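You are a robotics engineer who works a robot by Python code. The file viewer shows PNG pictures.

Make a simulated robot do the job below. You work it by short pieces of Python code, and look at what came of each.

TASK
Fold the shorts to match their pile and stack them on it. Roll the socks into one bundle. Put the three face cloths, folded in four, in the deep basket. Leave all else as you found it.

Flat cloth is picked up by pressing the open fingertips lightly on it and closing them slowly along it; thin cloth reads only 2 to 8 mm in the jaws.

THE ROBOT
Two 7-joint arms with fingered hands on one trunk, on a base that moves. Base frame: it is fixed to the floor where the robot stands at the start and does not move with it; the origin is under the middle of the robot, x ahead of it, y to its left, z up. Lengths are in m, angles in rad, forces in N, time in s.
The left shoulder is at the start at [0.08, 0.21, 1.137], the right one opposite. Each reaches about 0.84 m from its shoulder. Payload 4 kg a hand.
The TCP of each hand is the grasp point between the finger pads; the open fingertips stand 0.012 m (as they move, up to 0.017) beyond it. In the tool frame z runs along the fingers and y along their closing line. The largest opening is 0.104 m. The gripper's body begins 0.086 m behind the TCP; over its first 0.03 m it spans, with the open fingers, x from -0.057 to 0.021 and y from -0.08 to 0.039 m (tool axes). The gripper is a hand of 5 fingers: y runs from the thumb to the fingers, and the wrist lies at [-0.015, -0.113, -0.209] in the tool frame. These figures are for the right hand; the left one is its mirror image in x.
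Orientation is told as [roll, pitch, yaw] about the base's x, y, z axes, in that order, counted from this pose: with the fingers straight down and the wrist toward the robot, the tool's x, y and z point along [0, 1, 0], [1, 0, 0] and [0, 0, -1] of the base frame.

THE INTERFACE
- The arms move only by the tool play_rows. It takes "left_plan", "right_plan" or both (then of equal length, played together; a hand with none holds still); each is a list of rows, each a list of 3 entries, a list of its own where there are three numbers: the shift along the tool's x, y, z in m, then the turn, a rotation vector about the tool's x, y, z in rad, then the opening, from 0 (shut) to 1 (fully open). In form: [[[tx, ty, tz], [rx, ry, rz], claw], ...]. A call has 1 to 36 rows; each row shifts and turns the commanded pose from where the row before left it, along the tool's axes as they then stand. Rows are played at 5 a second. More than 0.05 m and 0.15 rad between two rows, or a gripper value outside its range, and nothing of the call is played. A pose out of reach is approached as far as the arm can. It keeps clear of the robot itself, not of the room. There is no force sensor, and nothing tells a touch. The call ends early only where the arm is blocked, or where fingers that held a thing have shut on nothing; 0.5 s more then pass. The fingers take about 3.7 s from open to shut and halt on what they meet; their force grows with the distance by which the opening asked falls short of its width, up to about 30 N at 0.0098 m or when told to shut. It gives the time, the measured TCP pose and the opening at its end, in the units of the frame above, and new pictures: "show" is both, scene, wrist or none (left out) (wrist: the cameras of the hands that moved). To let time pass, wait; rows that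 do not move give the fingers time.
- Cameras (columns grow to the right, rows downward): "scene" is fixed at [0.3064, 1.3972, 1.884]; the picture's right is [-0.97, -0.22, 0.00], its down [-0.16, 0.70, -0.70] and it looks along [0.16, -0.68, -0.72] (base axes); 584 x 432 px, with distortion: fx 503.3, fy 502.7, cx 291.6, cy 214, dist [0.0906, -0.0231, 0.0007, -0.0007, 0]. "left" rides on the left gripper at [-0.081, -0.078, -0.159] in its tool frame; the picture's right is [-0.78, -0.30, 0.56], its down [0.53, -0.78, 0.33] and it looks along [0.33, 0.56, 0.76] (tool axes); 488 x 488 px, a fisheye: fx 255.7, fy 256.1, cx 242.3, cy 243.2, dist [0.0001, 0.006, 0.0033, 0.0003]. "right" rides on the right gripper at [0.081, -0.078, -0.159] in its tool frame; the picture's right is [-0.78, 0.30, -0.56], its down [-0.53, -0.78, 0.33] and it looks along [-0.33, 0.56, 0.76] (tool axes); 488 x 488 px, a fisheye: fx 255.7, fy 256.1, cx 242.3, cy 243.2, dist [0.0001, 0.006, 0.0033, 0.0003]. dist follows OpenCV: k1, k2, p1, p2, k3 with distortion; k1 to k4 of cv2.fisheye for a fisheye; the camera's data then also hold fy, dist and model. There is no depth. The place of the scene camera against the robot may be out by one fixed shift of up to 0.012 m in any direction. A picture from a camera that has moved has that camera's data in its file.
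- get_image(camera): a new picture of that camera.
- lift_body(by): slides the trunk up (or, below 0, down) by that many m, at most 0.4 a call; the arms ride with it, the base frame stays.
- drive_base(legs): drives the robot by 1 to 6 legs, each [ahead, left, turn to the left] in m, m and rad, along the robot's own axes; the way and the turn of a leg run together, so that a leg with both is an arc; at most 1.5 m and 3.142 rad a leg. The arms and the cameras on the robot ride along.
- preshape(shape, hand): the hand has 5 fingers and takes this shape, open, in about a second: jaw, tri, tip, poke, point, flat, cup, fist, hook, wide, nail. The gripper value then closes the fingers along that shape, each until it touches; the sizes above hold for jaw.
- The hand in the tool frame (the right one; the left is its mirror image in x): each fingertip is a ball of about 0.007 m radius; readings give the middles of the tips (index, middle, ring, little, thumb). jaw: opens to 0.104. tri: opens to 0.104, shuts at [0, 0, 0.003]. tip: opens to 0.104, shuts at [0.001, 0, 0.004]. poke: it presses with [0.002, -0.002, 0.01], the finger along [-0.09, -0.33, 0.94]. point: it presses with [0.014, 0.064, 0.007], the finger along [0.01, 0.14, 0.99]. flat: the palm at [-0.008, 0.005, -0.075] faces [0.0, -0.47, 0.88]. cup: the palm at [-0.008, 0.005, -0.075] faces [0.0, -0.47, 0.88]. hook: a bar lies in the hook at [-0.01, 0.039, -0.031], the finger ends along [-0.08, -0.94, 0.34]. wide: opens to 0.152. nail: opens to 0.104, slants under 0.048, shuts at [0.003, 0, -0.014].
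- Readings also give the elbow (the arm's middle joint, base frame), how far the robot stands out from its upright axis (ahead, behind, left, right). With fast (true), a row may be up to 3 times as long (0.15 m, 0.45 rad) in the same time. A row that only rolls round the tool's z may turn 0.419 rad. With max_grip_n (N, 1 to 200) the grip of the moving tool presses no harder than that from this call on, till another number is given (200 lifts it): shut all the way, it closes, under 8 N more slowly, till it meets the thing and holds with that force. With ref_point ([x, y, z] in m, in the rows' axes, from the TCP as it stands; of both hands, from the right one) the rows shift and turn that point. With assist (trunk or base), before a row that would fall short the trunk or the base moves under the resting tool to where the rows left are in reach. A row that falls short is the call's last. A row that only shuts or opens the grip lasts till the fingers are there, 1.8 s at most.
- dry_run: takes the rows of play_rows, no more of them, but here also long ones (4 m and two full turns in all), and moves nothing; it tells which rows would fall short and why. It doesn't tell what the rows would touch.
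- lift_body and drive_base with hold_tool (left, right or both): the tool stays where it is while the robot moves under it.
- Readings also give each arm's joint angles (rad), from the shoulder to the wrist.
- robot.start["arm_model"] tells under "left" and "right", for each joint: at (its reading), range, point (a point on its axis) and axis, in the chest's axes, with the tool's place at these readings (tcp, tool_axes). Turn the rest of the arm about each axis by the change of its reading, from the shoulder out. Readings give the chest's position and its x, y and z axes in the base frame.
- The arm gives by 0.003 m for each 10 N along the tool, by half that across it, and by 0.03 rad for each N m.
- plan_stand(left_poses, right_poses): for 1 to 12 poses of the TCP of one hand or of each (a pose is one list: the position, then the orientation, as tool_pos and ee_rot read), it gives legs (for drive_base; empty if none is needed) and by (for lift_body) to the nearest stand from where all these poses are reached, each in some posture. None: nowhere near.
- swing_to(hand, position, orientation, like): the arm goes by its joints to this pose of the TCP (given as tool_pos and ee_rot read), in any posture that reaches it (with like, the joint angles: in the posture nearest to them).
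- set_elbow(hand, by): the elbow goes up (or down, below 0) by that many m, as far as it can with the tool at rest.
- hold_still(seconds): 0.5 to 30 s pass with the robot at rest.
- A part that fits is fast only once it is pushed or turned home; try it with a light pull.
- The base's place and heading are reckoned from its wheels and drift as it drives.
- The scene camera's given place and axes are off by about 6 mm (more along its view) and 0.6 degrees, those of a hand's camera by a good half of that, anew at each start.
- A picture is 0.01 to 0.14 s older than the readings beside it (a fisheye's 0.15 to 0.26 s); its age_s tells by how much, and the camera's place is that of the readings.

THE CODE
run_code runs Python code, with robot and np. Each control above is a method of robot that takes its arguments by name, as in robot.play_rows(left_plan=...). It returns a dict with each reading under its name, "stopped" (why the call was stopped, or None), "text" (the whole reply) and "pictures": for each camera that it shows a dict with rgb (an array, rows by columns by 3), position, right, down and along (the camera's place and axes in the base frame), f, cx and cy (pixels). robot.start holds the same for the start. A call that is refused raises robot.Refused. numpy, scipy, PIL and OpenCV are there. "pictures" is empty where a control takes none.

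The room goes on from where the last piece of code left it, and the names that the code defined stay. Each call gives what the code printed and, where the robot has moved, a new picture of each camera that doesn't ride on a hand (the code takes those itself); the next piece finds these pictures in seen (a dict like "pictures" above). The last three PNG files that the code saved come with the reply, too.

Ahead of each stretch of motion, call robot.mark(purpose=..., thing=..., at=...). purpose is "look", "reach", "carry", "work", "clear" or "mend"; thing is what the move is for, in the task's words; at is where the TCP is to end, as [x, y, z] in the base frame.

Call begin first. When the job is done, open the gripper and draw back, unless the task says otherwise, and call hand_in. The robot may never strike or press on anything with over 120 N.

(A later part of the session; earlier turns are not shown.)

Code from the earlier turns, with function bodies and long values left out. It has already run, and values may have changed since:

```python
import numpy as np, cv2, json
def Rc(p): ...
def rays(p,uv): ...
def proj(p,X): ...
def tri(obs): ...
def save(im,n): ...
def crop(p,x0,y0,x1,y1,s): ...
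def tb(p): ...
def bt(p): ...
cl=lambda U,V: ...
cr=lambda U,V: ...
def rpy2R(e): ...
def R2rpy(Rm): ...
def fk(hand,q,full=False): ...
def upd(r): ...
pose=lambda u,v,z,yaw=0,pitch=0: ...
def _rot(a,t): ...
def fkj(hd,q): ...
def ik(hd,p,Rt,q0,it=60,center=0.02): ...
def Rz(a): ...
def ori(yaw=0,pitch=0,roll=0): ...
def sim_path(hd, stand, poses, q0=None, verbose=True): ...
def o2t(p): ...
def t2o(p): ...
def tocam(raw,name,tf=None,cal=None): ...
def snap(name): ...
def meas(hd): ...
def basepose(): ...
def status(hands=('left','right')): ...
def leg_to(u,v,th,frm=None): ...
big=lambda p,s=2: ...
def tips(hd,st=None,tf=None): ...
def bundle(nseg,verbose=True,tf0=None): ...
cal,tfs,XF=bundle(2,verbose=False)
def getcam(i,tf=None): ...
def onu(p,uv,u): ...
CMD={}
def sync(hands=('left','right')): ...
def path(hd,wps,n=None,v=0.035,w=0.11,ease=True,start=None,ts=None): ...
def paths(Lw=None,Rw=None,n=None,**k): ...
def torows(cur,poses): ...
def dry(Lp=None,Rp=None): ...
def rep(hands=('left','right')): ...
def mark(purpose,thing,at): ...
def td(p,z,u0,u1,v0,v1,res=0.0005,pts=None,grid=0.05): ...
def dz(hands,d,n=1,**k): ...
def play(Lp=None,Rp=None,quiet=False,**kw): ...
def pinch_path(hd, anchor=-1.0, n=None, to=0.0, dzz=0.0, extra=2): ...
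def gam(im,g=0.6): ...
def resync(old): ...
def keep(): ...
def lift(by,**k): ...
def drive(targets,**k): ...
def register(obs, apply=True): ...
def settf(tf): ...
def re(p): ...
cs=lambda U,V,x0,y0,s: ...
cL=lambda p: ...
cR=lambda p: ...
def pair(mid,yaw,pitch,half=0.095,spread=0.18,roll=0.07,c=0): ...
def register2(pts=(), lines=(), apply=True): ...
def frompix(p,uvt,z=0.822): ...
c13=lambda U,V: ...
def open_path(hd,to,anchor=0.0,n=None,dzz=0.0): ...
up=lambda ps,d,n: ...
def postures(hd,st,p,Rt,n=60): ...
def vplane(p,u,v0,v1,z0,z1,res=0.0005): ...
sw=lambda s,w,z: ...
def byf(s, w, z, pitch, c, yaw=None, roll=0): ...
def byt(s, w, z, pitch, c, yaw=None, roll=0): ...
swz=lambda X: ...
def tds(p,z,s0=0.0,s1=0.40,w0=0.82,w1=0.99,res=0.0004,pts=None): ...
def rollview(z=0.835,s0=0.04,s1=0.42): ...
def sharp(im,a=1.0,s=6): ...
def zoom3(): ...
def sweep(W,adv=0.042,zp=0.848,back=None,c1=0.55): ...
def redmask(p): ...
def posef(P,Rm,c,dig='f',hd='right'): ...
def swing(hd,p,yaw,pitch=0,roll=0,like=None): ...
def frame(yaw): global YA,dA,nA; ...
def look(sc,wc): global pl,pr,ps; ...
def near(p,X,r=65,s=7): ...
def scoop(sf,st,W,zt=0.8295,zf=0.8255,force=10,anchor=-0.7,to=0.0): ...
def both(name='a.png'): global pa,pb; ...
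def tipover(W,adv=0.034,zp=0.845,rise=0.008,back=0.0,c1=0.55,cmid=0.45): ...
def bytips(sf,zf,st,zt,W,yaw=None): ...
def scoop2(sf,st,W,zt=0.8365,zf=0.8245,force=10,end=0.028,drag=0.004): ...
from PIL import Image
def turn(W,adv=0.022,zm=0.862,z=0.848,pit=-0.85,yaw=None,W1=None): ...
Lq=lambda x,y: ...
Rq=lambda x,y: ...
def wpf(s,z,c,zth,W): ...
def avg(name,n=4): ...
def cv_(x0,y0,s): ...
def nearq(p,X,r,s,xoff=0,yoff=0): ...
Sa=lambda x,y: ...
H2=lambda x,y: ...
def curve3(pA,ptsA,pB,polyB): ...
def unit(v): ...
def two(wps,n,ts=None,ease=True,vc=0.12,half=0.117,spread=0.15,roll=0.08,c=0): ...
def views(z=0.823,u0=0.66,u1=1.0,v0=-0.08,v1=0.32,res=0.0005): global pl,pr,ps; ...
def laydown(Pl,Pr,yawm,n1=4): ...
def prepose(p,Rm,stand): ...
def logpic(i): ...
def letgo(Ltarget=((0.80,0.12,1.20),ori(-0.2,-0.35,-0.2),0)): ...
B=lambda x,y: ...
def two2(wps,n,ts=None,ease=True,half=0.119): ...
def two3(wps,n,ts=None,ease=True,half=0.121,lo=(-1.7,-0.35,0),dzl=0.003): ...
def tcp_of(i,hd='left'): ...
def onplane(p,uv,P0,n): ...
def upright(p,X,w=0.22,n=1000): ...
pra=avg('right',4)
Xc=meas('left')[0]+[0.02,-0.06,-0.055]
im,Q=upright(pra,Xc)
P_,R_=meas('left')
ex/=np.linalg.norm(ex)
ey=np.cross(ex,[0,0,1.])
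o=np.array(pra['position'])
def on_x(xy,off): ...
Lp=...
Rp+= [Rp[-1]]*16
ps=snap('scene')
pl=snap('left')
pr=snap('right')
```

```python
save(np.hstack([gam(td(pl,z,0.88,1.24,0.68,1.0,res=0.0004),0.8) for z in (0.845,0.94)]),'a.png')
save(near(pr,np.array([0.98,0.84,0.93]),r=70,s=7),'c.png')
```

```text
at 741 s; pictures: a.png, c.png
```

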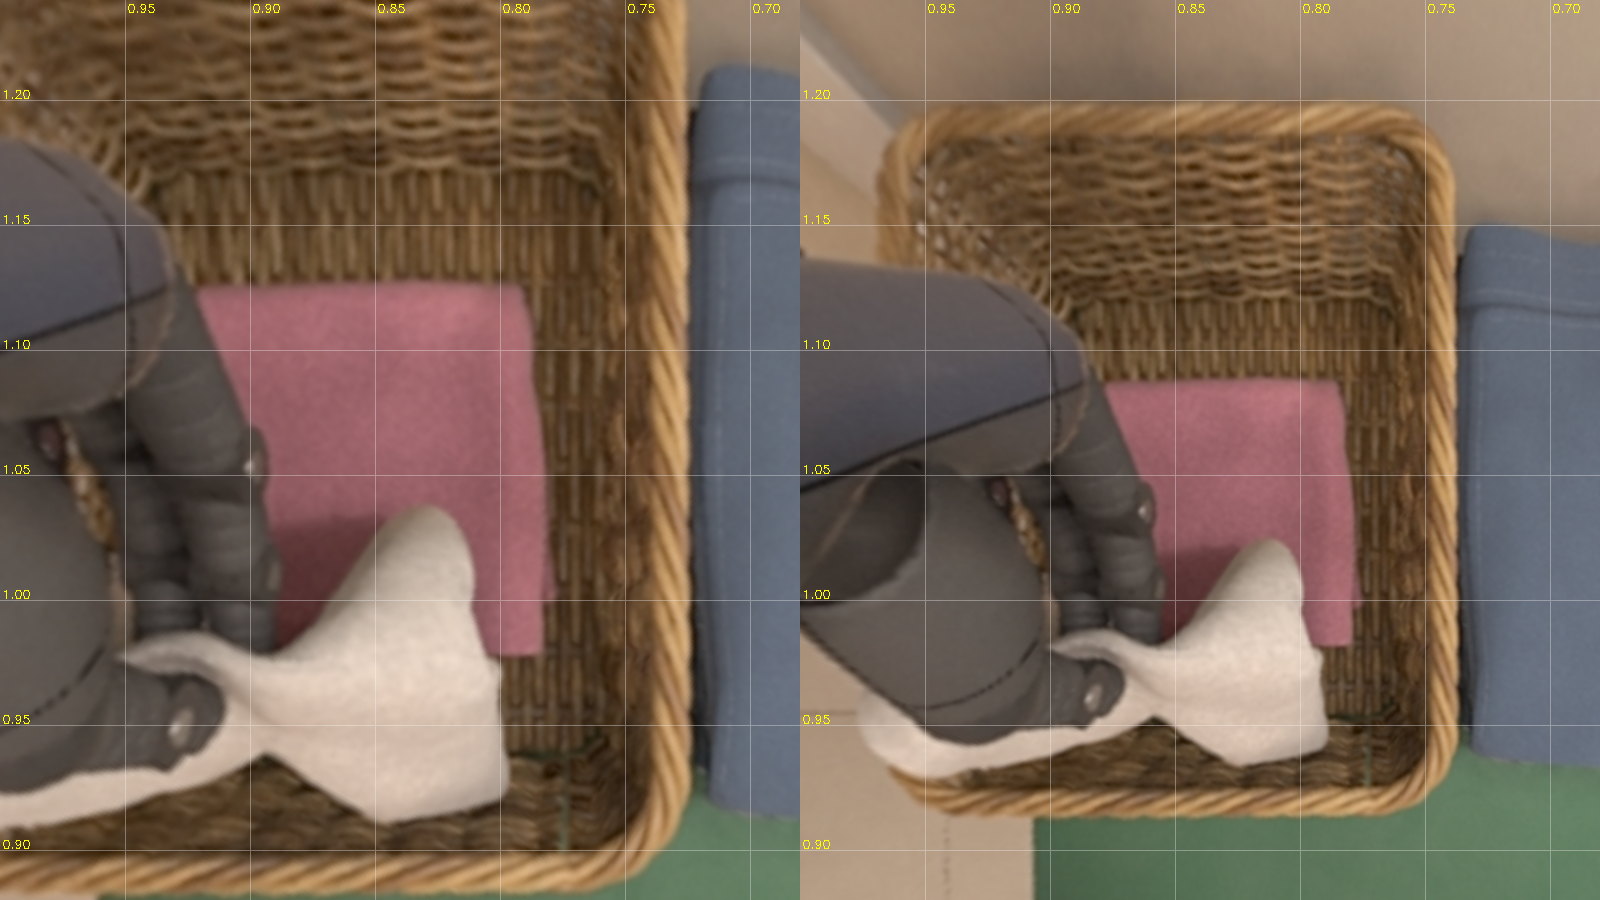

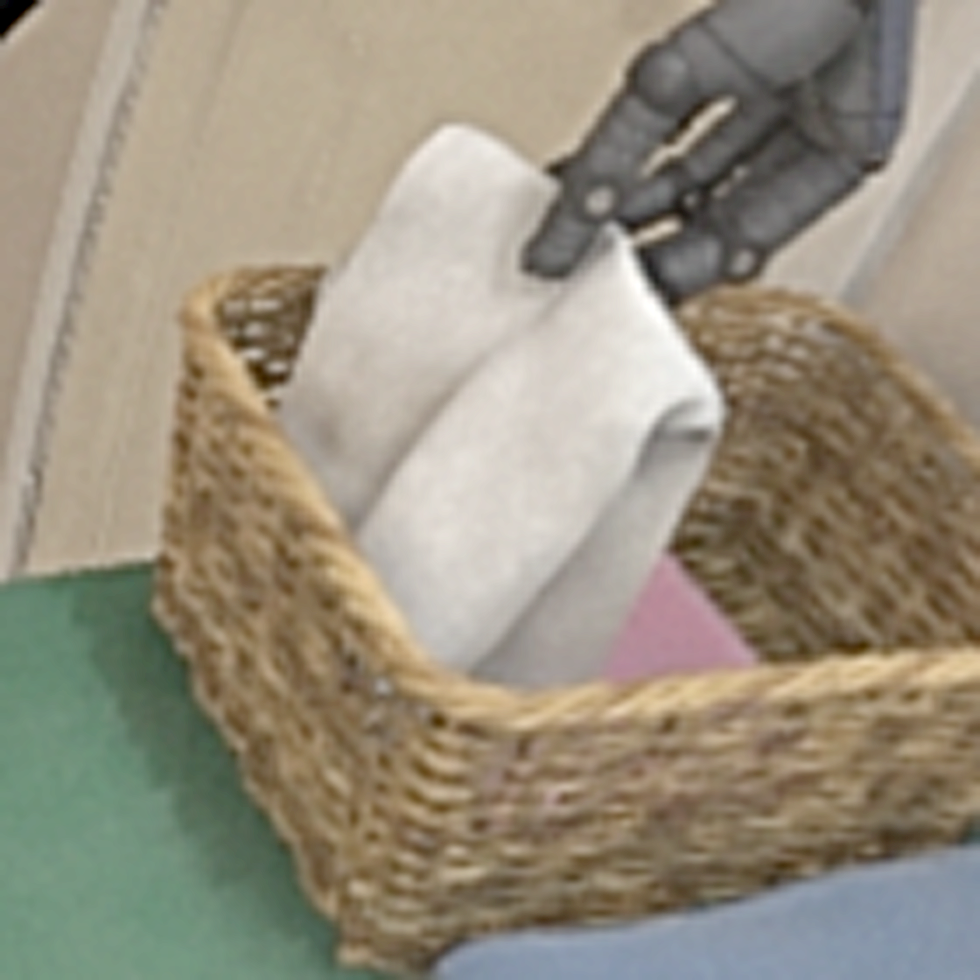

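```python
Lp=path('left',[((0.978,0.848,0.975),ori(0,0.55,0),0),((1.022,0.849,0.955),ori(0,0.5,0),0),((1.070,0.850,0.925),ori(0,0.35,0),0),((1.102,0.850,0.880),ori(0,0.15,0),0)],n=18)
mark('carry','white face cloth',(1.102,0.85,0.88))
if dry(Lp,None): play(Lp,None)
ps=snap('scene'); pl=snap('left'); pr=snap('right')
Image.fromarray(np.hstack([pl['rgb'],pr['rgb']])).resize((1952,976),Image.LANCZOS).save('b.png')
save(np.hstack([gam(td(pl,z,0.88,1.24,0.68,1.0,res=0.0004),0.8) for z in (0.858,)]),'a.png')
```

```text
DRY: every row is in reach
l t=744.5 p [1.1015 0.853  0.8843] d(mm) [-0.5  3.   4.3] dR [0.005 0.    0.009] gap 0.0086 tipz [0.873  0.8715 0.876  0.8878 0.8769] elb [0.73 0.97 1.13]
at 745 s; pictures: scene, b.png, a.png
```

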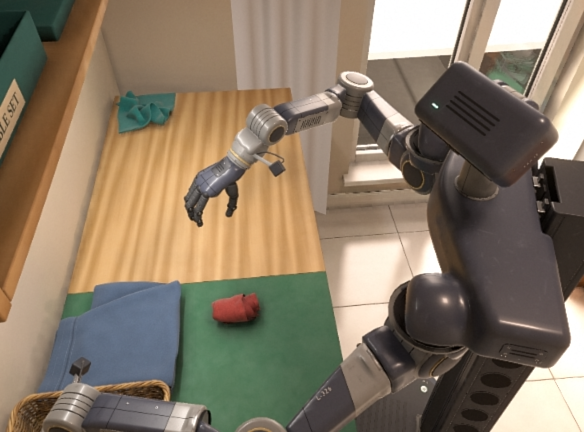

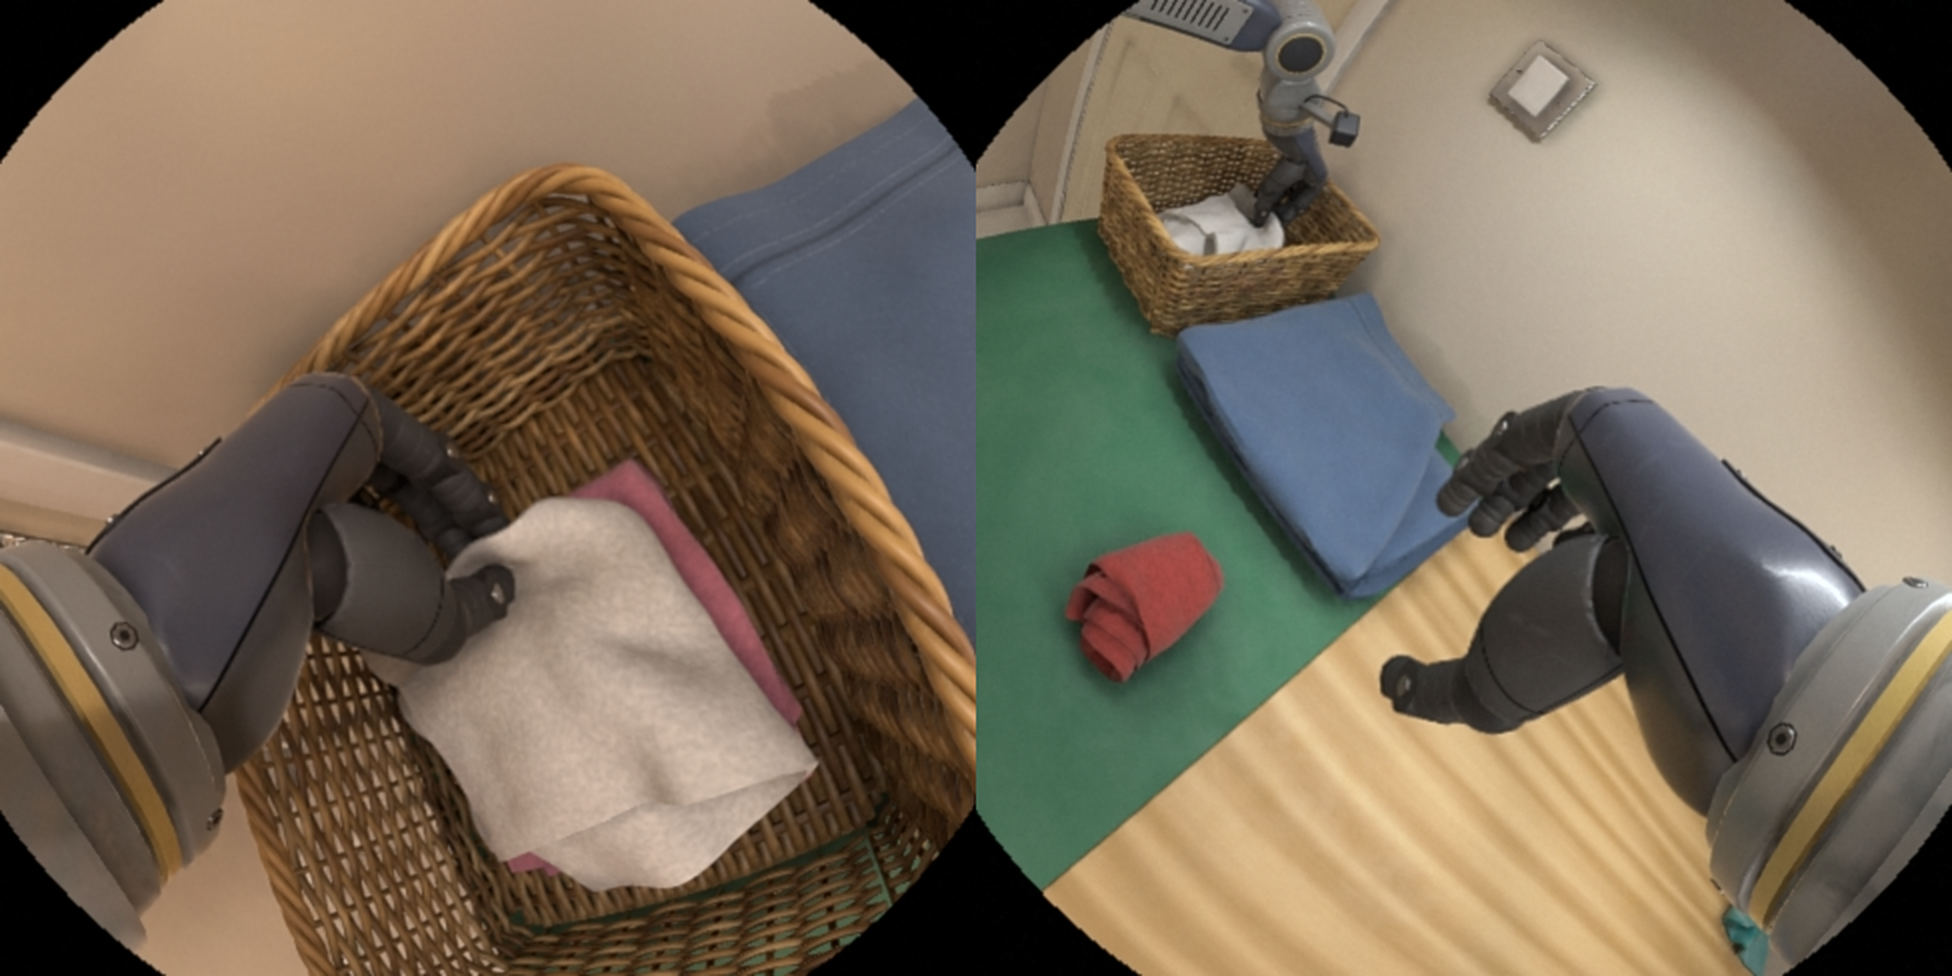

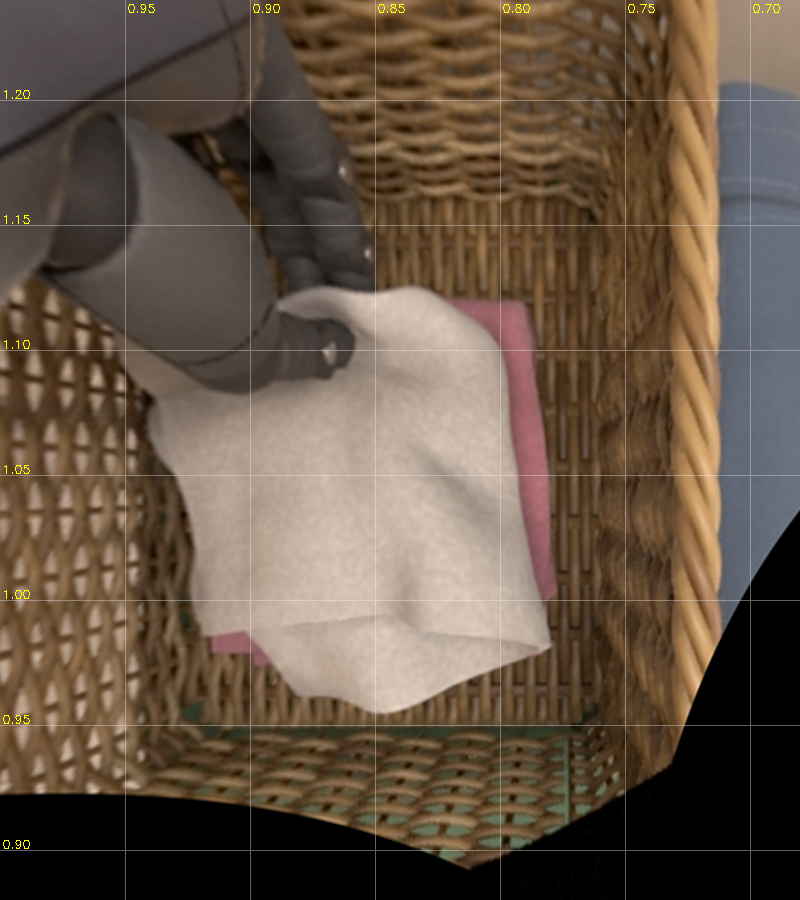

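```python
pla=avg('left',4); pra=avg('right',4)
save(near(pla,np.array([1.03,0.85,0.86]),r=125,s=4),'a.png')
im,Q=upright(pra,np.array([1.04,0.85,0.87]),w=0.3); save(sharp(gam(im,0.9),0.8,8),'b.png')
```

```text
at 748 s; pictures: a.png, b.png
```

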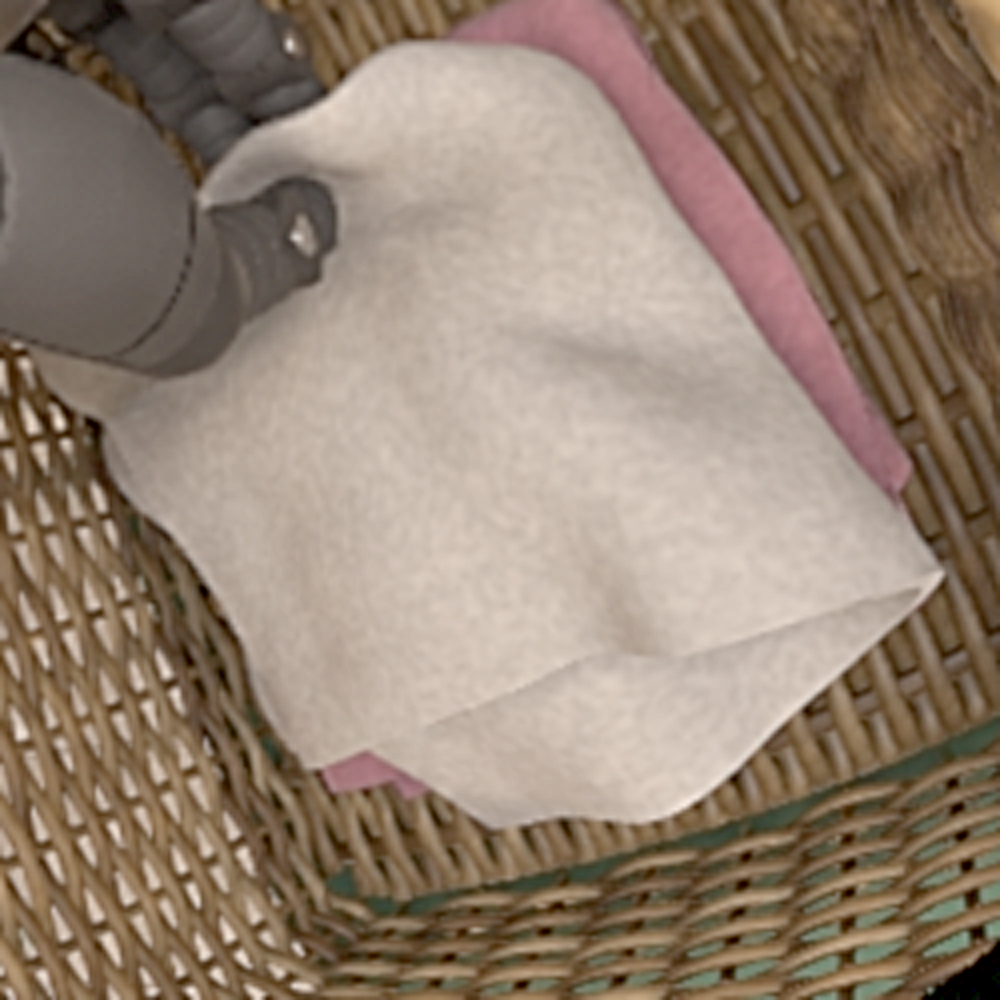

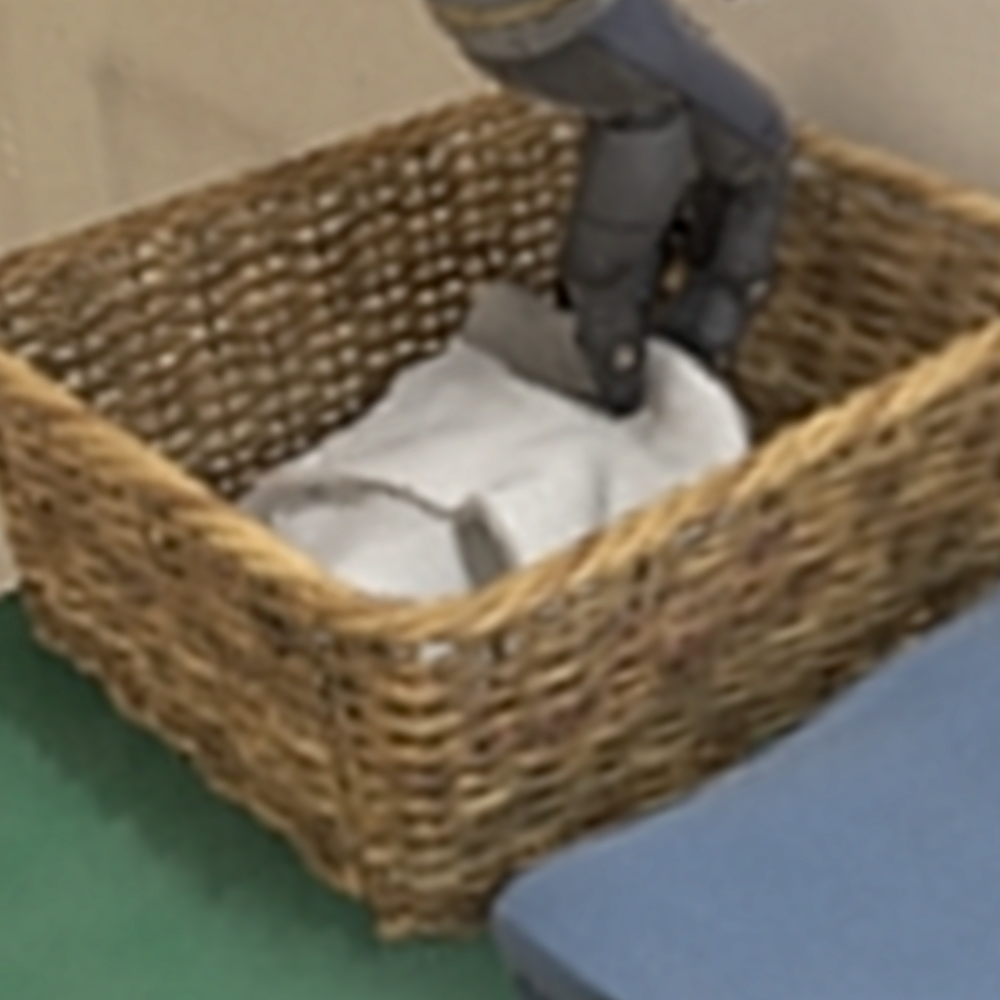

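```python
STAND=(0.295,0.16,0.0)
Lt=prepose((0.82,0.17,1.17),ori(-2.8,0.55,0),STAND); Rt=prepose((0.815,-0.03,1.05),ori(0.34,0,1.35),STAND)
print(Lt[0],R2rpy(Lt[1]),Rt[0],R2rpy(Rt[1]))
Lp1=path('left',[((1.075,0.85,0.93),ori(0,0.25,0),0),((1.04,0.848,1.03),ori(-0.1,0.3,0),0),((1.0,0.835,1.15),ori(-0.45,0.3,0),0)],n=16)
b=basepose()
Lp2=path('left',[((0.92,0.68,1.175),ori(-1.7,0.5,0),0),(*Lt,0)],n=25,start=Lp1[-1])
Rp2=path('right',[(*Rt,0.35)],n=25)
sim_path('left',b,[(p,R) for p,R,c in (Lp1+Lp2)[4::4]]); sim_path('right',b,[(p,R) for p,R,c in Rp2[4::5]])
mark('mend','white face cloth',(1.0,0.835,1.15))
if dry(Lp1,None): play(Lp1,None)
ps=snap('scene'); pl=snap('left'); pr=snap('right')
Image.fromarray(np.hstack([pl['rgb'],pr['rgb']])).resize((1952,976),Image.LANCZOS).save('b.png')
```

```text
[0.8323 0.5068 1.17  ] [ 0.     0.55  -3.115] [0.7656 0.3182 1.05  ] [1.35  0.    0.025]
left [1.067 0.85  0.949] err 0.000 0.00 q [ 0.74  1.49 -1.39  0.75  1.27 -1.26  0.3 ] elbow [0.73 0.97 1.16]
left [1.038 0.848 1.035] err 0.000 0.00 q [ 0.79  1.63 -1.31  0.83  1.36 -1.46  0.23] elbow [0.73 0.99 1.2 ]
left [1.01  0.839 1.12 ] err 0.000 0.00 q [ 0.8   1.76 -1.21  0.84  1.48 -1.62  0.01] elbow [0.72 0.99 1.24]
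left [0.999 0.833 1.15 ] err 0.000 0.00 q [ 0.79  1.82 -1.18  0.81  1.51 -1.68 -0.08] elbow [0.72 0.98 1.25]
left [0.979 0.794 1.16 ] err 0.000 0.00 q [ 0.71  1.84 -1.17  0.81  1.57 -1.76 -0.3 ] elbow [0.73 0.96 1.26]
left [0.945 0.728 1.172] err 0.000 0.00 q [ 0.54  1.88 -1.19  0.79  1.65 -1.88 -0.65] elbow [0.75 0.91 1.27]
left [0.911 0.662 1.175] err 0.000 0.00 q [ 0.36  1.91 -1.24  0.78  1.72 -1.96 -0.98] elbow [0.75 0.86 1.28]
left [0.878 0.597 1.174] err 0.000 0.00 q [ 0.21  1.94 -1.3   0.82  1.81 -1.97 -1.33] elbow [0.75 0.82 1.29]
left [0.845 0.533 1.172] err 0.000 0.00 q [ 0.05  1.97 -1.39  0.81  1.87 -1.98 -1.71] elbow [0.74 0.78 1.3 ]
left [0.832 0.507 1.17 ] err 0.000 0.00 q [-0.02  1.98 -1.44  0.79  1.88 -1.98 -1.88] elbow [0.74 0.76 1.3 ]
right [0.813 0.416 1.068] err 0.000 0.00 q [ 0.82  1.5  -1.29  1.65  1.58 -0.99  0.15] elbow [0.45 0.16 1.16]
right [0.8   0.388 1.062] err 0.000 0.00 q [ 0.91  1.33 -1.21  1.54  1.8  -1.07  0.05] elbow [0.42 0.15 1.11]
right [0.786 0.36  1.058] err 0.000 0.00 q [ 0.96  1.18 -1.14  1.41  1.97 -1.18  0.03] elbow [0.4  0.17 1.06]
right [0.772 0.332 1.052] err 0.000 0.00 q [ 1.    1.04 -1.08  1.29  2.1  -1.29  0.08] elbow [0.39 0.18 1.02]
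right [0.766 0.318 1.05 ] err 0.000 0.00 q [ 1.01  0.96 -1.02  1.23  2.13 -1.35  0.13] elbow [0.38 0.2  1.  ]
DRY: every row is in reach
l t=751.6 p [0.9984 0.8362 1.1541] d(mm) [-1.6  1.2  4.1] dR [ 0.003 -0.005  0.009] gap 0.0086 tipz [1.1413 1.1398 1.1449 1.156  1.1472] elb [0.73 0.98 1.24]
at 752 s; pictures: scene, b.png
```

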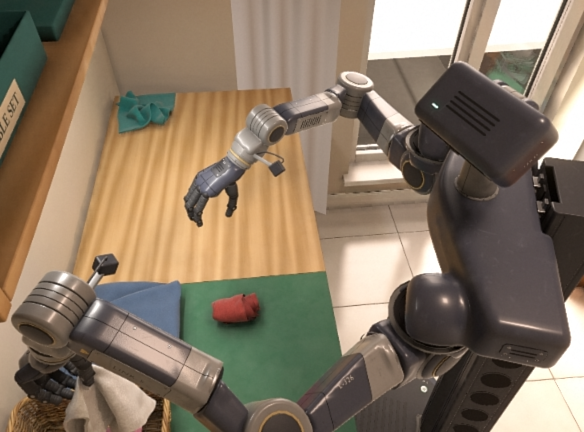

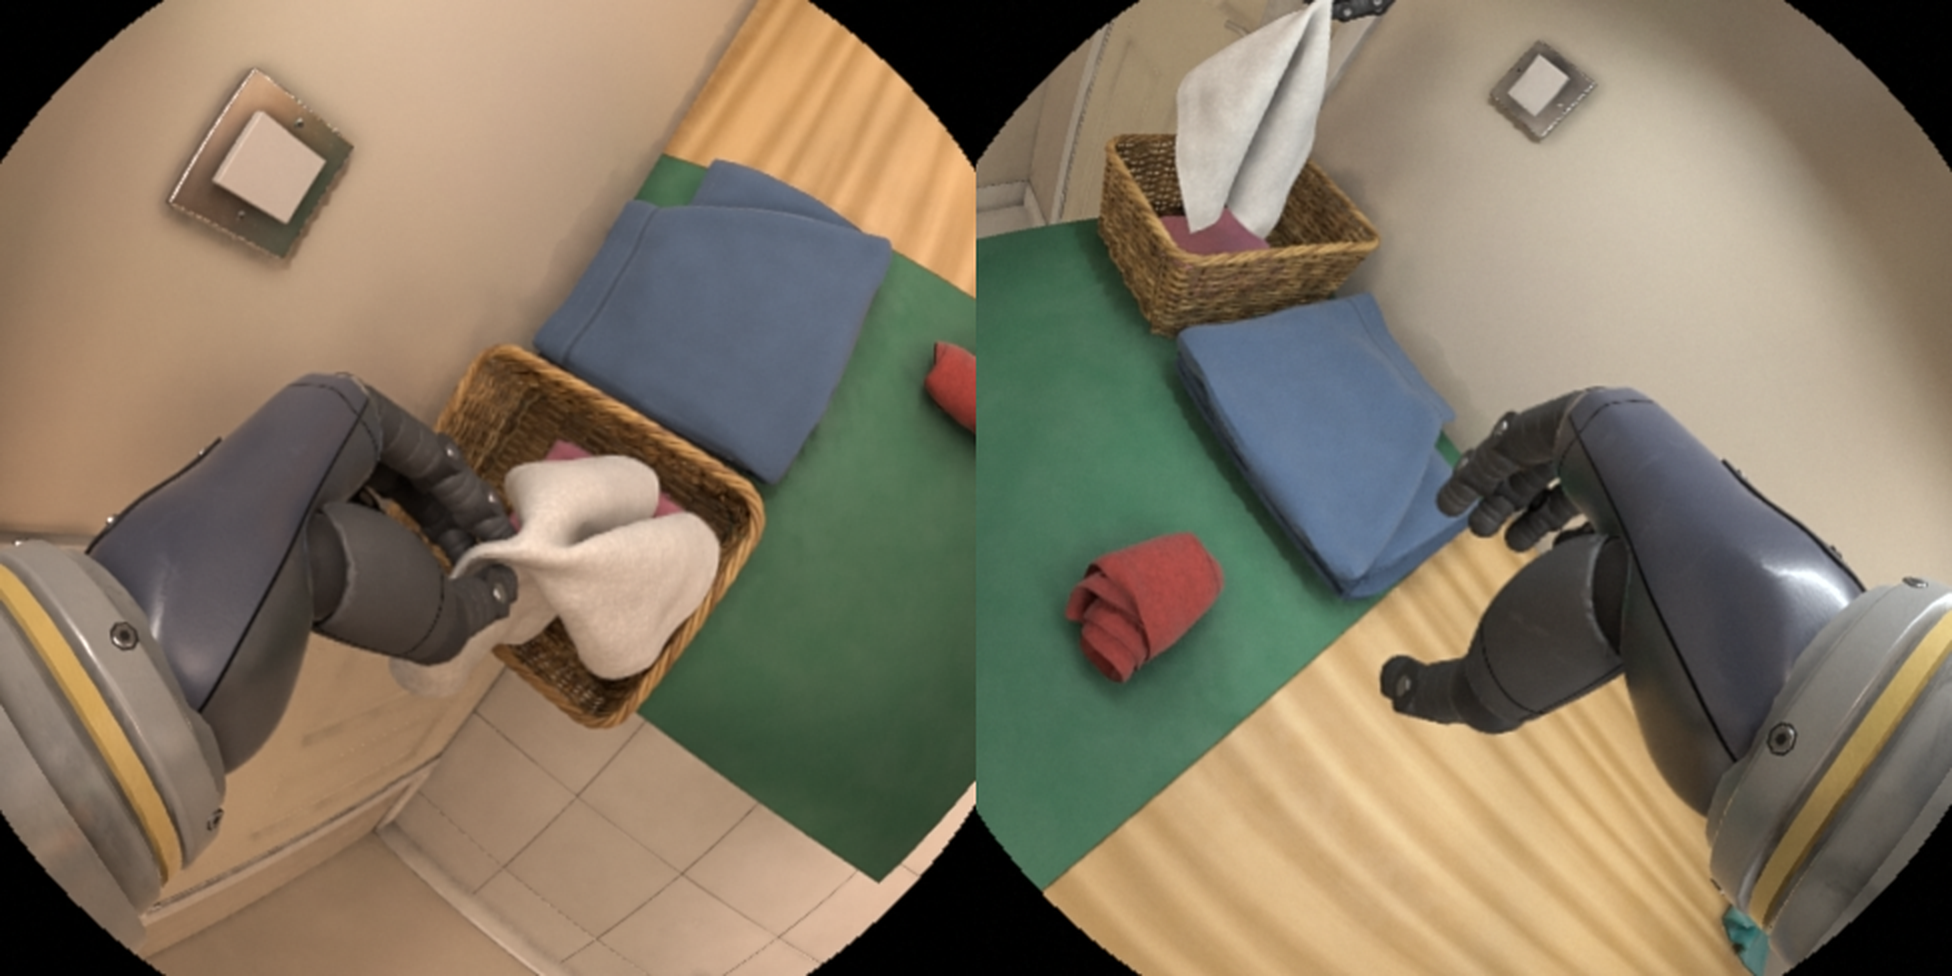

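```python
Lt=prepose((0.80,0.12,1.25),ori(-0.2,-0.25,-0.1),STAND); Rt=prepose((0.80,-0.10,1.0),ori(0.15,-0.05,1.2),STAND)
Lp=path('left',[((0.99,0.832,1.235),ori(-0.45,0.0,0),0),((0.93,0.70,1.25),ori(-0.48,-0.15,-0.05),0),(*Lt,0)],n=20,ts=[0.28,0.55,1])
Rp=path('right',[(*Rt,0.32)],n=20)
sim_path('left',b,[(p,R) for p,R,c in Lp[3::4]]); sim_path('right',b,[(p,R) for p,R,c in Rp[4::5]])
mark('mend','white face cloth',(0.80,0.12,1.25))
if dry(Lp,Rp):
    play(Lp,Rp); drive([STAND])
status()
upd(robot.hold_still(seconds=0.8))
ps=snap('scene'); pl=snap('left'); pr=snap('right')
Image.fromarray(np.hstack([pl['rgb'],pr['rgb']])).resize((1952,976),Image.LANCZOS).save('b.png')
```

```text
left [0.998 0.834 1.199] err 0.000 0.00 q [ 0.83  1.83 -0.99  0.88  1.43 -1.7  -0.05] elbow [0.72 0.99 1.25]
left [0.976 0.805 1.243] err 0.000 0.00 q [ 0.94  1.82 -0.88  1.14  1.46 -1.6   0.11] elbow [0.7  1.02 1.25]
left [0.911 0.662 1.25 ] err 0.000 0.00 q [ 0.79  1.84 -0.9   1.47  1.4  -1.54  0.56] elbow [0.72 0.98 1.25]
left [0.839 0.532 1.25 ] err 0.000 0.00 q [ 0.49  1.93 -1.    1.56  1.28 -1.55  0.93] elbow [0.75 0.9  1.28]
left [0.798 0.465 1.25 ] err 0.000 0.00 q [ 0.26  1.96 -1.06  1.52  1.18 -1.59  1.08] elbow [0.75 0.84 1.29]
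right [0.803 0.397 1.057] err 0.000 0.00 q [ 0.9   1.44 -1.3   1.69  1.59 -0.96  0.14] elbow [0.42 0.15 1.14]
right [0.775 0.343 1.035] err 0.000 0.00 q [ 1.1   1.2  -1.25  1.6   1.81 -1.03  0.02] elbow [0.36 0.16 1.07]
right [0.747 0.289 1.013] err 0.000 0.00 q [ 1.23  1.01 -1.2   1.44  1.99 -1.17 -0.03] elbow [0.33 0.18 1.02]
right [0.73  0.256 1.   ] err 0.000 0.00 q [ 1.28  0.91 -1.14  1.32  2.05 -1.27 -0.  ] elbow [0.32 0.2  0.99]
DRY: every row is in reach
l t=757.3 p [0.7972 0.4649 1.2524] d(mm) [-0.6 -0.6  2.4] dR [ 0.005 -0.004  0.009] gap 0.0089 tipz [1.2448 1.2427 1.2441 1.255  1.2426] elb [0.76 0.81 1.26]
r t=757.3 p [0.7284 0.2589 1.0021] d(mm) [-1.2  2.6  2.1] dR [ 0.003 -0.001  0.006] gap 0.0333 tipz [1.0005 0.9842 0.971  0.9609 0.9925] elb [0.3  0.19 1.01]
t 760.7 stopped None base [ 0.2963  0.1709 -0.002   1.1842]
  left [0.8018 0.1337 1.2521] rpy [-0.094 -0.251 -0.187] gap 0.0089 elbow [0.66 0.45 1.26] q [ 0.18  1.86 -0.94  1.53  1.04 -1.73  1.03]
  right [ 0.8011 -0.0841  1.0027] rpy [ 1.201 -0.051  0.162] gap 0.0333 elbow [ 0.42 -0.28  1.01] q [ 1.32  0.97 -1.25  1.34  2.15 -1.21 -0.03]
at 762 s; pictures: scene, b.png
```

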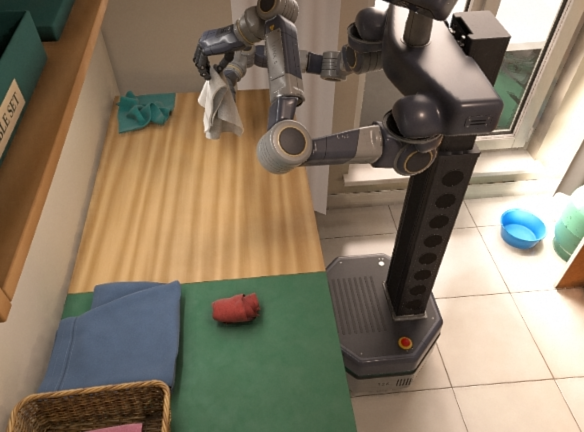

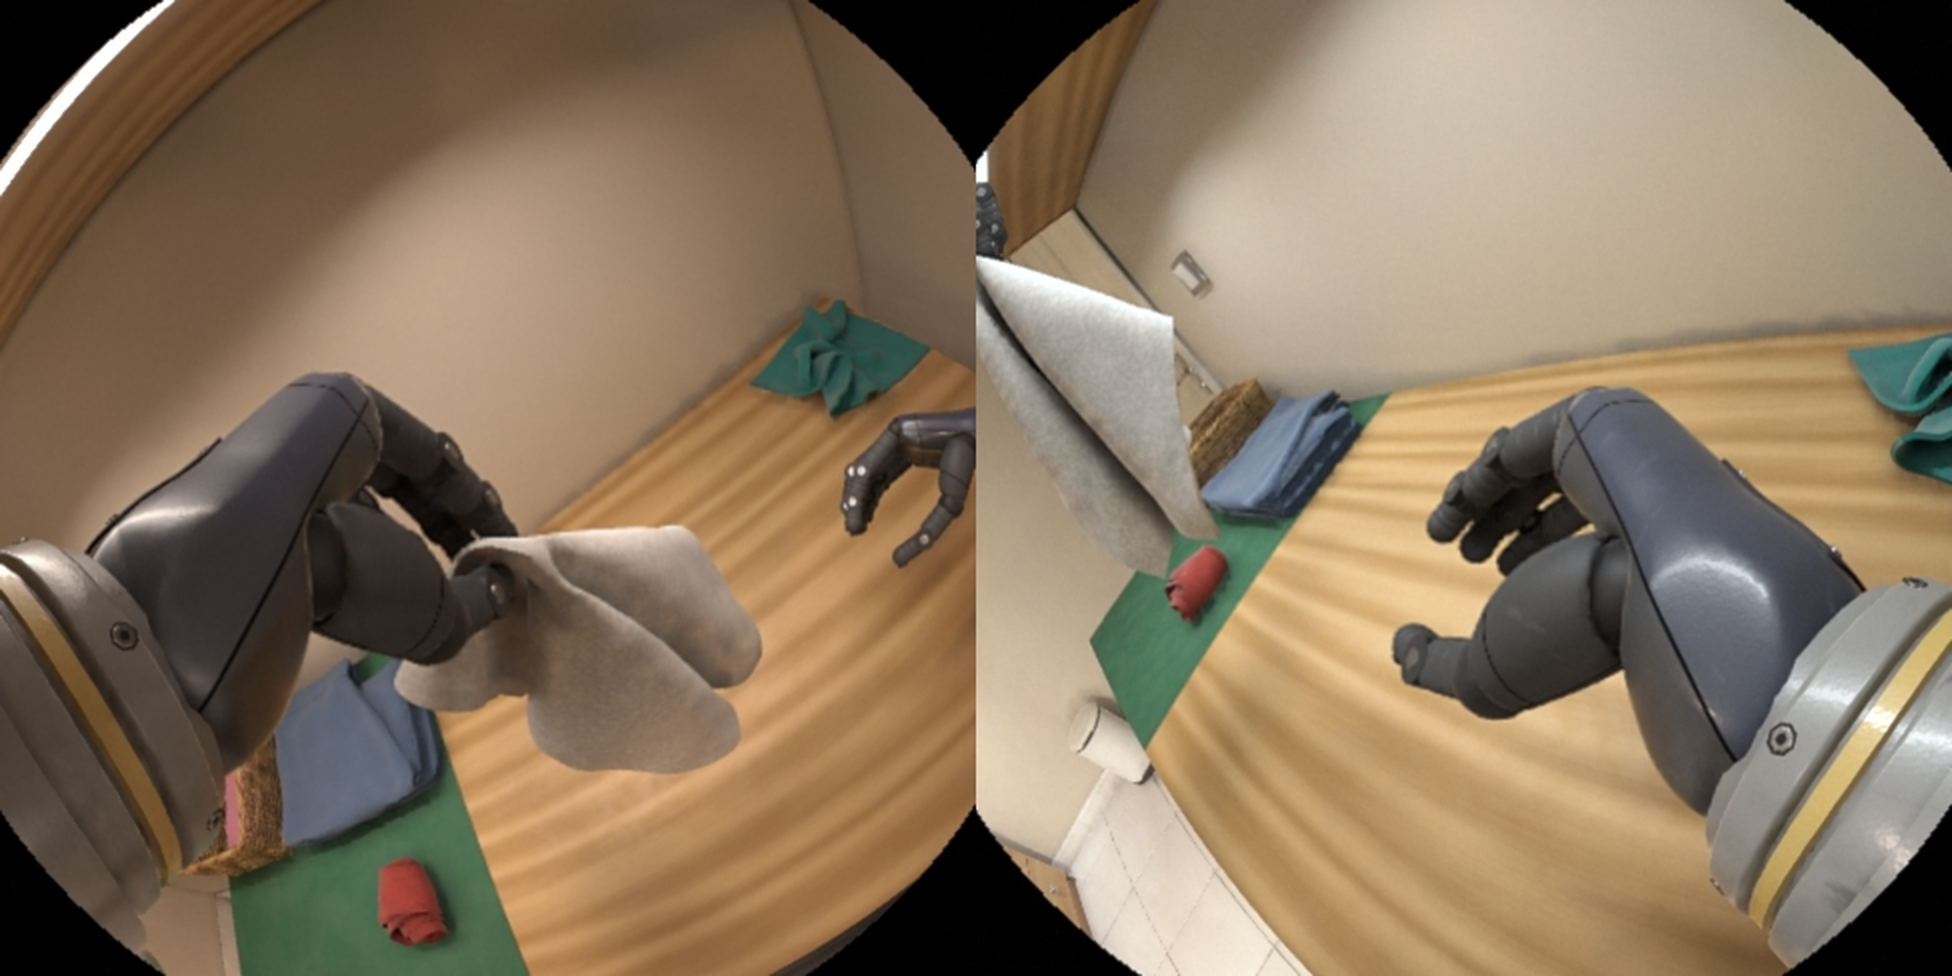

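```python
register2(pts=[(pl,H2(752,383),XF['gc']),(pr,H2(1848-976,350),XF['gc']),(pr,H2(1389-976,393),XF['matf']),(pr,H2(1147-976,748),XF['matn'])],
          lines=[(pl,H2(460,775),1,0.417,0.82),(pl,H2(528,970),1,0.417,0.82)])
status()
pl=re(pl); pra=avg('right',4); psa=avg('scene',4)
Xc=np.array([0.80,0.11,1.09])
im,Q=upright(pra,Xc,w=0.3,n=900); im2,Q2=upright(psa,Xc,w=0.3,n=900)
save(np.hstack([sharp(gam(im,0.9),0.8,6),sharp(gam(im2,0.9),0.8,8)]),'a.png')
```

```text
reg [ 0.0004  0.0145 -0.004 ] res [ 0.  -0.1  0.   0.2  2.1 -0.8 -0.6  0.5 -2.4  0.6]
t 761.5 stopped None base [0.2907 0.1583 0.002  1.1842]
  left [0.7969 0.1205 1.252 ] rpy [-0.093 -0.251 -0.185] gap 0.0089 elbow [0.65 0.44 1.26] q [ 0.18  1.86 -0.95  1.53  1.03 -1.73  1.03]
  right [ 0.7971 -0.0968  1.002 ] rpy [ 1.202 -0.051  0.164] gap 0.0333 elbow [ 0.42 -0.29  1.01] q [ 1.32  0.97 -1.25  1.34  2.15 -1.21 -0.03]
at 765 s; pictures: a.png
```

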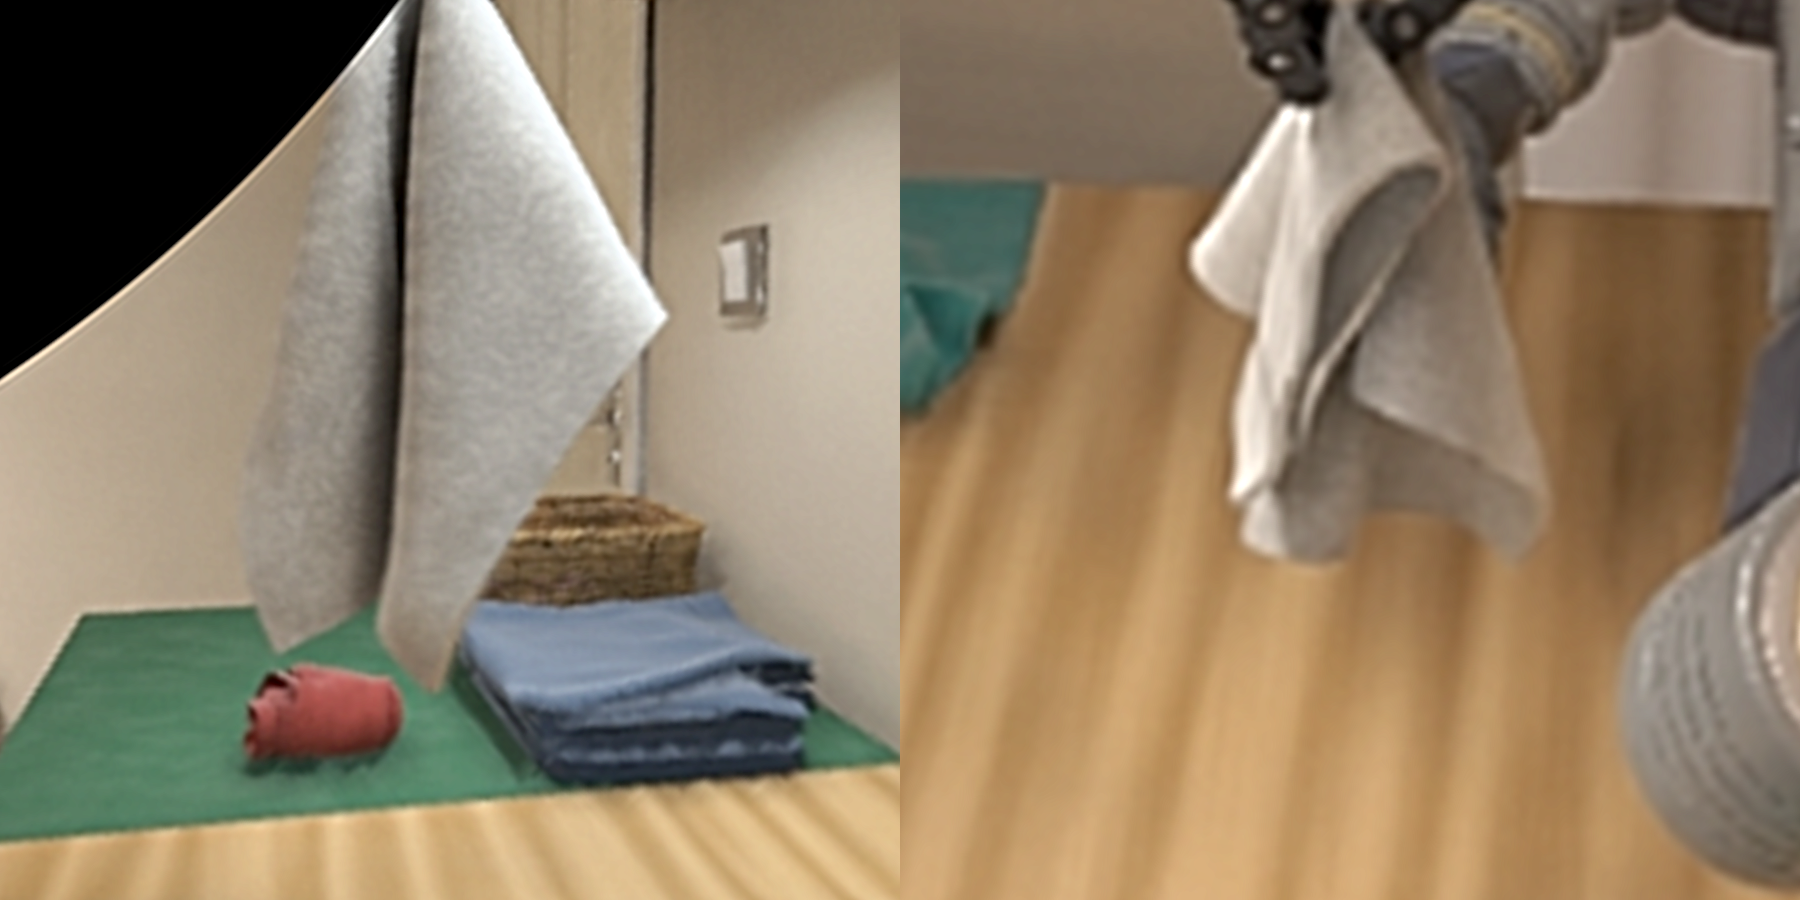

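```python
def U(p,Q,x,y): return np.array(proj(p,Q[int(y),int(x)][None]))[0]
print('N',tri([(pra,U(pra,Q,283,652)),(psa,U(psa,Q2,615,563))]))
print('apex',tri([(pra,U(pra,Q,668,316)),(psa,U(psa,Q2,292,262))]), tri([(pra,U(pra,Q,668,316)),(pl,H2(688,528))]))
P_=meas('left')[0]
def onsphere(p,uv,C,r):
    d=rays(p,uv)[0]; o=np.array(p['position']); t=np.linspace(0.15,0.6,451); X=o+t[:,None]*d; return X,np.linalg.norm(X-C,axis=1)
X,D=onsphere(pra,U(pra,Q,437,692),P_,0.25)
for i in range(100,330,20): print(X[i].round(3),D[i].round(3),(np.array(proj(pl,X[i][None]))[0]*2).round(),(np.array(proj(psa,X[i][None]))[0]).round(1))
save(near(pl,np.array([0.80,0.09,1.08]),r=100,s=5),'a.png')
```

```text
N (array([0.7437, 0.09  , 1.0303]), [0.0004, 0.0004])
apex (array([0.8564, 0.0642, 1.1333]), [0.0005, 0.0005]) (array([0.8419, 0.036 , 1.1311]), [0.0034, 0.0034])
[0.777 0.006 1.044] 0.238 [800. 619.] [228.4 115.6]
[0.78  0.025 1.038] 0.235 [777. 636.] [227.6 121.4]
[0.783 0.043 1.031] 0.235 [754. 653.] [226.8 127.3]
[0.787 0.062 1.024] 0.235 [732. 668.] [226.  133.3]
[0.79  0.081 1.018] 0.238 [710. 682.] [225.1 139.3]
[0.794 0.099 1.011] 0.242 [689. 696.] [224.2 145.4]
[0.797 0.118 1.004] 0.248 [669. 709.] [223.4 151.6]
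[0.8   0.136 0.998] 0.255 [649. 720.] [222.5 157.8]
[0.804 0.155 0.991] 0.263 [630. 731.] [221.6 164.1]
[0.807 0.173 0.984] 0.273 [612. 742.] [220.7 170.5]
[0.81  0.192 0.978] 0.284 [594. 751.] [219.7 176.9]
[0.814 0.211 0.971] 0.296 [577. 760.] [218.8 183.5]
at 765 s; pictures: a.png
```

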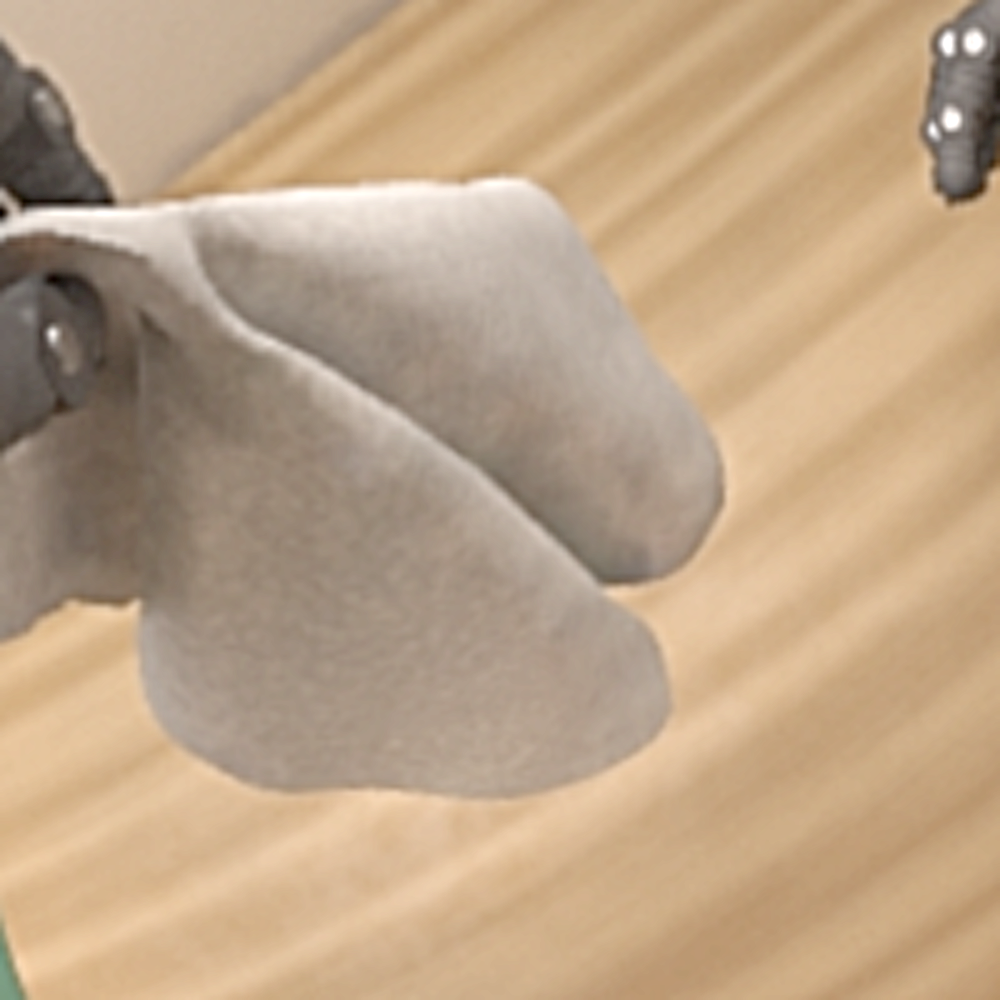

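```python
Lp=path('left',[((0.85,0.11,1.295),ori(-1.55,-0.25,-0.1),0)],n=16)
RG=ori(0.33,0,1.8)
Rp=path('right',[((0.805,0.005,1.075),RG,0.32)],n=16)
b=basepose(); sim_path('left',b,[(p,R) for p,R,c in Lp[3::4]]); sim_path('right',b,[(p,R) for p,R,c in Rp[3::4]]+[(np.array([0.775,0.10,1.10]),RG)])
mark('reach','white face cloth',(0.775,0.10,1.10))
if dry(Lp,Rp): play(Lp,Rp); upd(robot.hold_still(seconds=1.2))
pl=snap('left'); pra=avg('right',3); psa=avg('scene',3)
Xc=np.array([0.78,0.09,1.12])
im,Q=upright(pra,Xc,w=0.24,n=900); im2,Q2=upright(psa,Xc,w=0.3,n=900)
save(np.hstack([sharp(gam(im,0.9),0.8,6),sharp(gam(im2,0.9),0.8,8)]),'a.png')
Image.fromarray(np.hstack([pl['rgb'],pra['rgb']])).resize((1952,976),Image.LANCZOS).save('b.png')
```

```text
left [0.807 0.121 1.258] err 0.000 0.00 q [ 0.25  1.79 -0.87  1.47  1.16 -1.57  0.72] elbow [0.65 0.45 1.24]
left [0.823 0.117 1.272] err 0.000 0.00 q [ 0.22  1.75 -0.76  1.21  1.42 -1.49  0.15] elbow [0.66 0.45 1.22]
left [0.84  0.113 1.287] err 0.000 0.00 q [ 0.08  1.82 -0.68  0.74  1.64 -1.62 -0.45] elbow [0.66 0.4  1.24]
left [0.85  0.11  1.295] err 0.000 0.00 q [-0.12  2.   -0.69  0.18  1.67 -1.79 -0.9 ] elbow [0.65 0.35 1.29]
right [ 0.8   -0.078  1.015] err 0.000 0.00 q [ 1.23  0.92 -1.17  1.3   2.15 -1.25  0.03] elbow [ 0.43 -0.28  1.  ]
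right [ 0.802 -0.046  1.038] err 0.000 0.00 q [ 1.13  0.85 -1.08  1.28  2.2  -1.28  0.11] elbow [ 0.45 -0.26  0.98]
right [ 0.804 -0.014  1.061] err 0.000 0.00 q [ 1.02  0.77 -0.99  1.27  2.25 -1.29  0.2 ] elbow [ 0.46 -0.23  0.96]
right [0.805 0.005 1.075] err 0.000 0.00 q [ 0.93  0.71 -0.91  1.26  2.26 -1.29  0.25] elbow [ 0.47 -0.21  0.95]
right [0.775 0.1   1.1  ] err 0.000 0.00 q [ 0.87  0.59 -0.96  1.56  2.1  -1.04  0.4 ] elbow [ 0.46 -0.18  0.93]
DRY: every row is in reach
l t=768.7 p [0.8497 0.1074 1.297 ] d(mm) [-0.3 -2.6  2. ] dR [ 0.008 -0.002  0.026] gap 0.0089 tipz [1.2893 1.2887 1.2885 1.2993 1.2876] elb [0.65 0.35 1.28]
r t=768.7 p [0.8028 0.0053 1.0767] d(mm) [-2.2  0.3  1.7] dR [ 0.005 -0.     0.007] gap 0.0333 tipz [1.0766 1.0596 1.0437 1.0253 1.07  ] elb [ 0.46 -0.25  0.97]
at 770 s; pictures: scene, a.png, b.png
```

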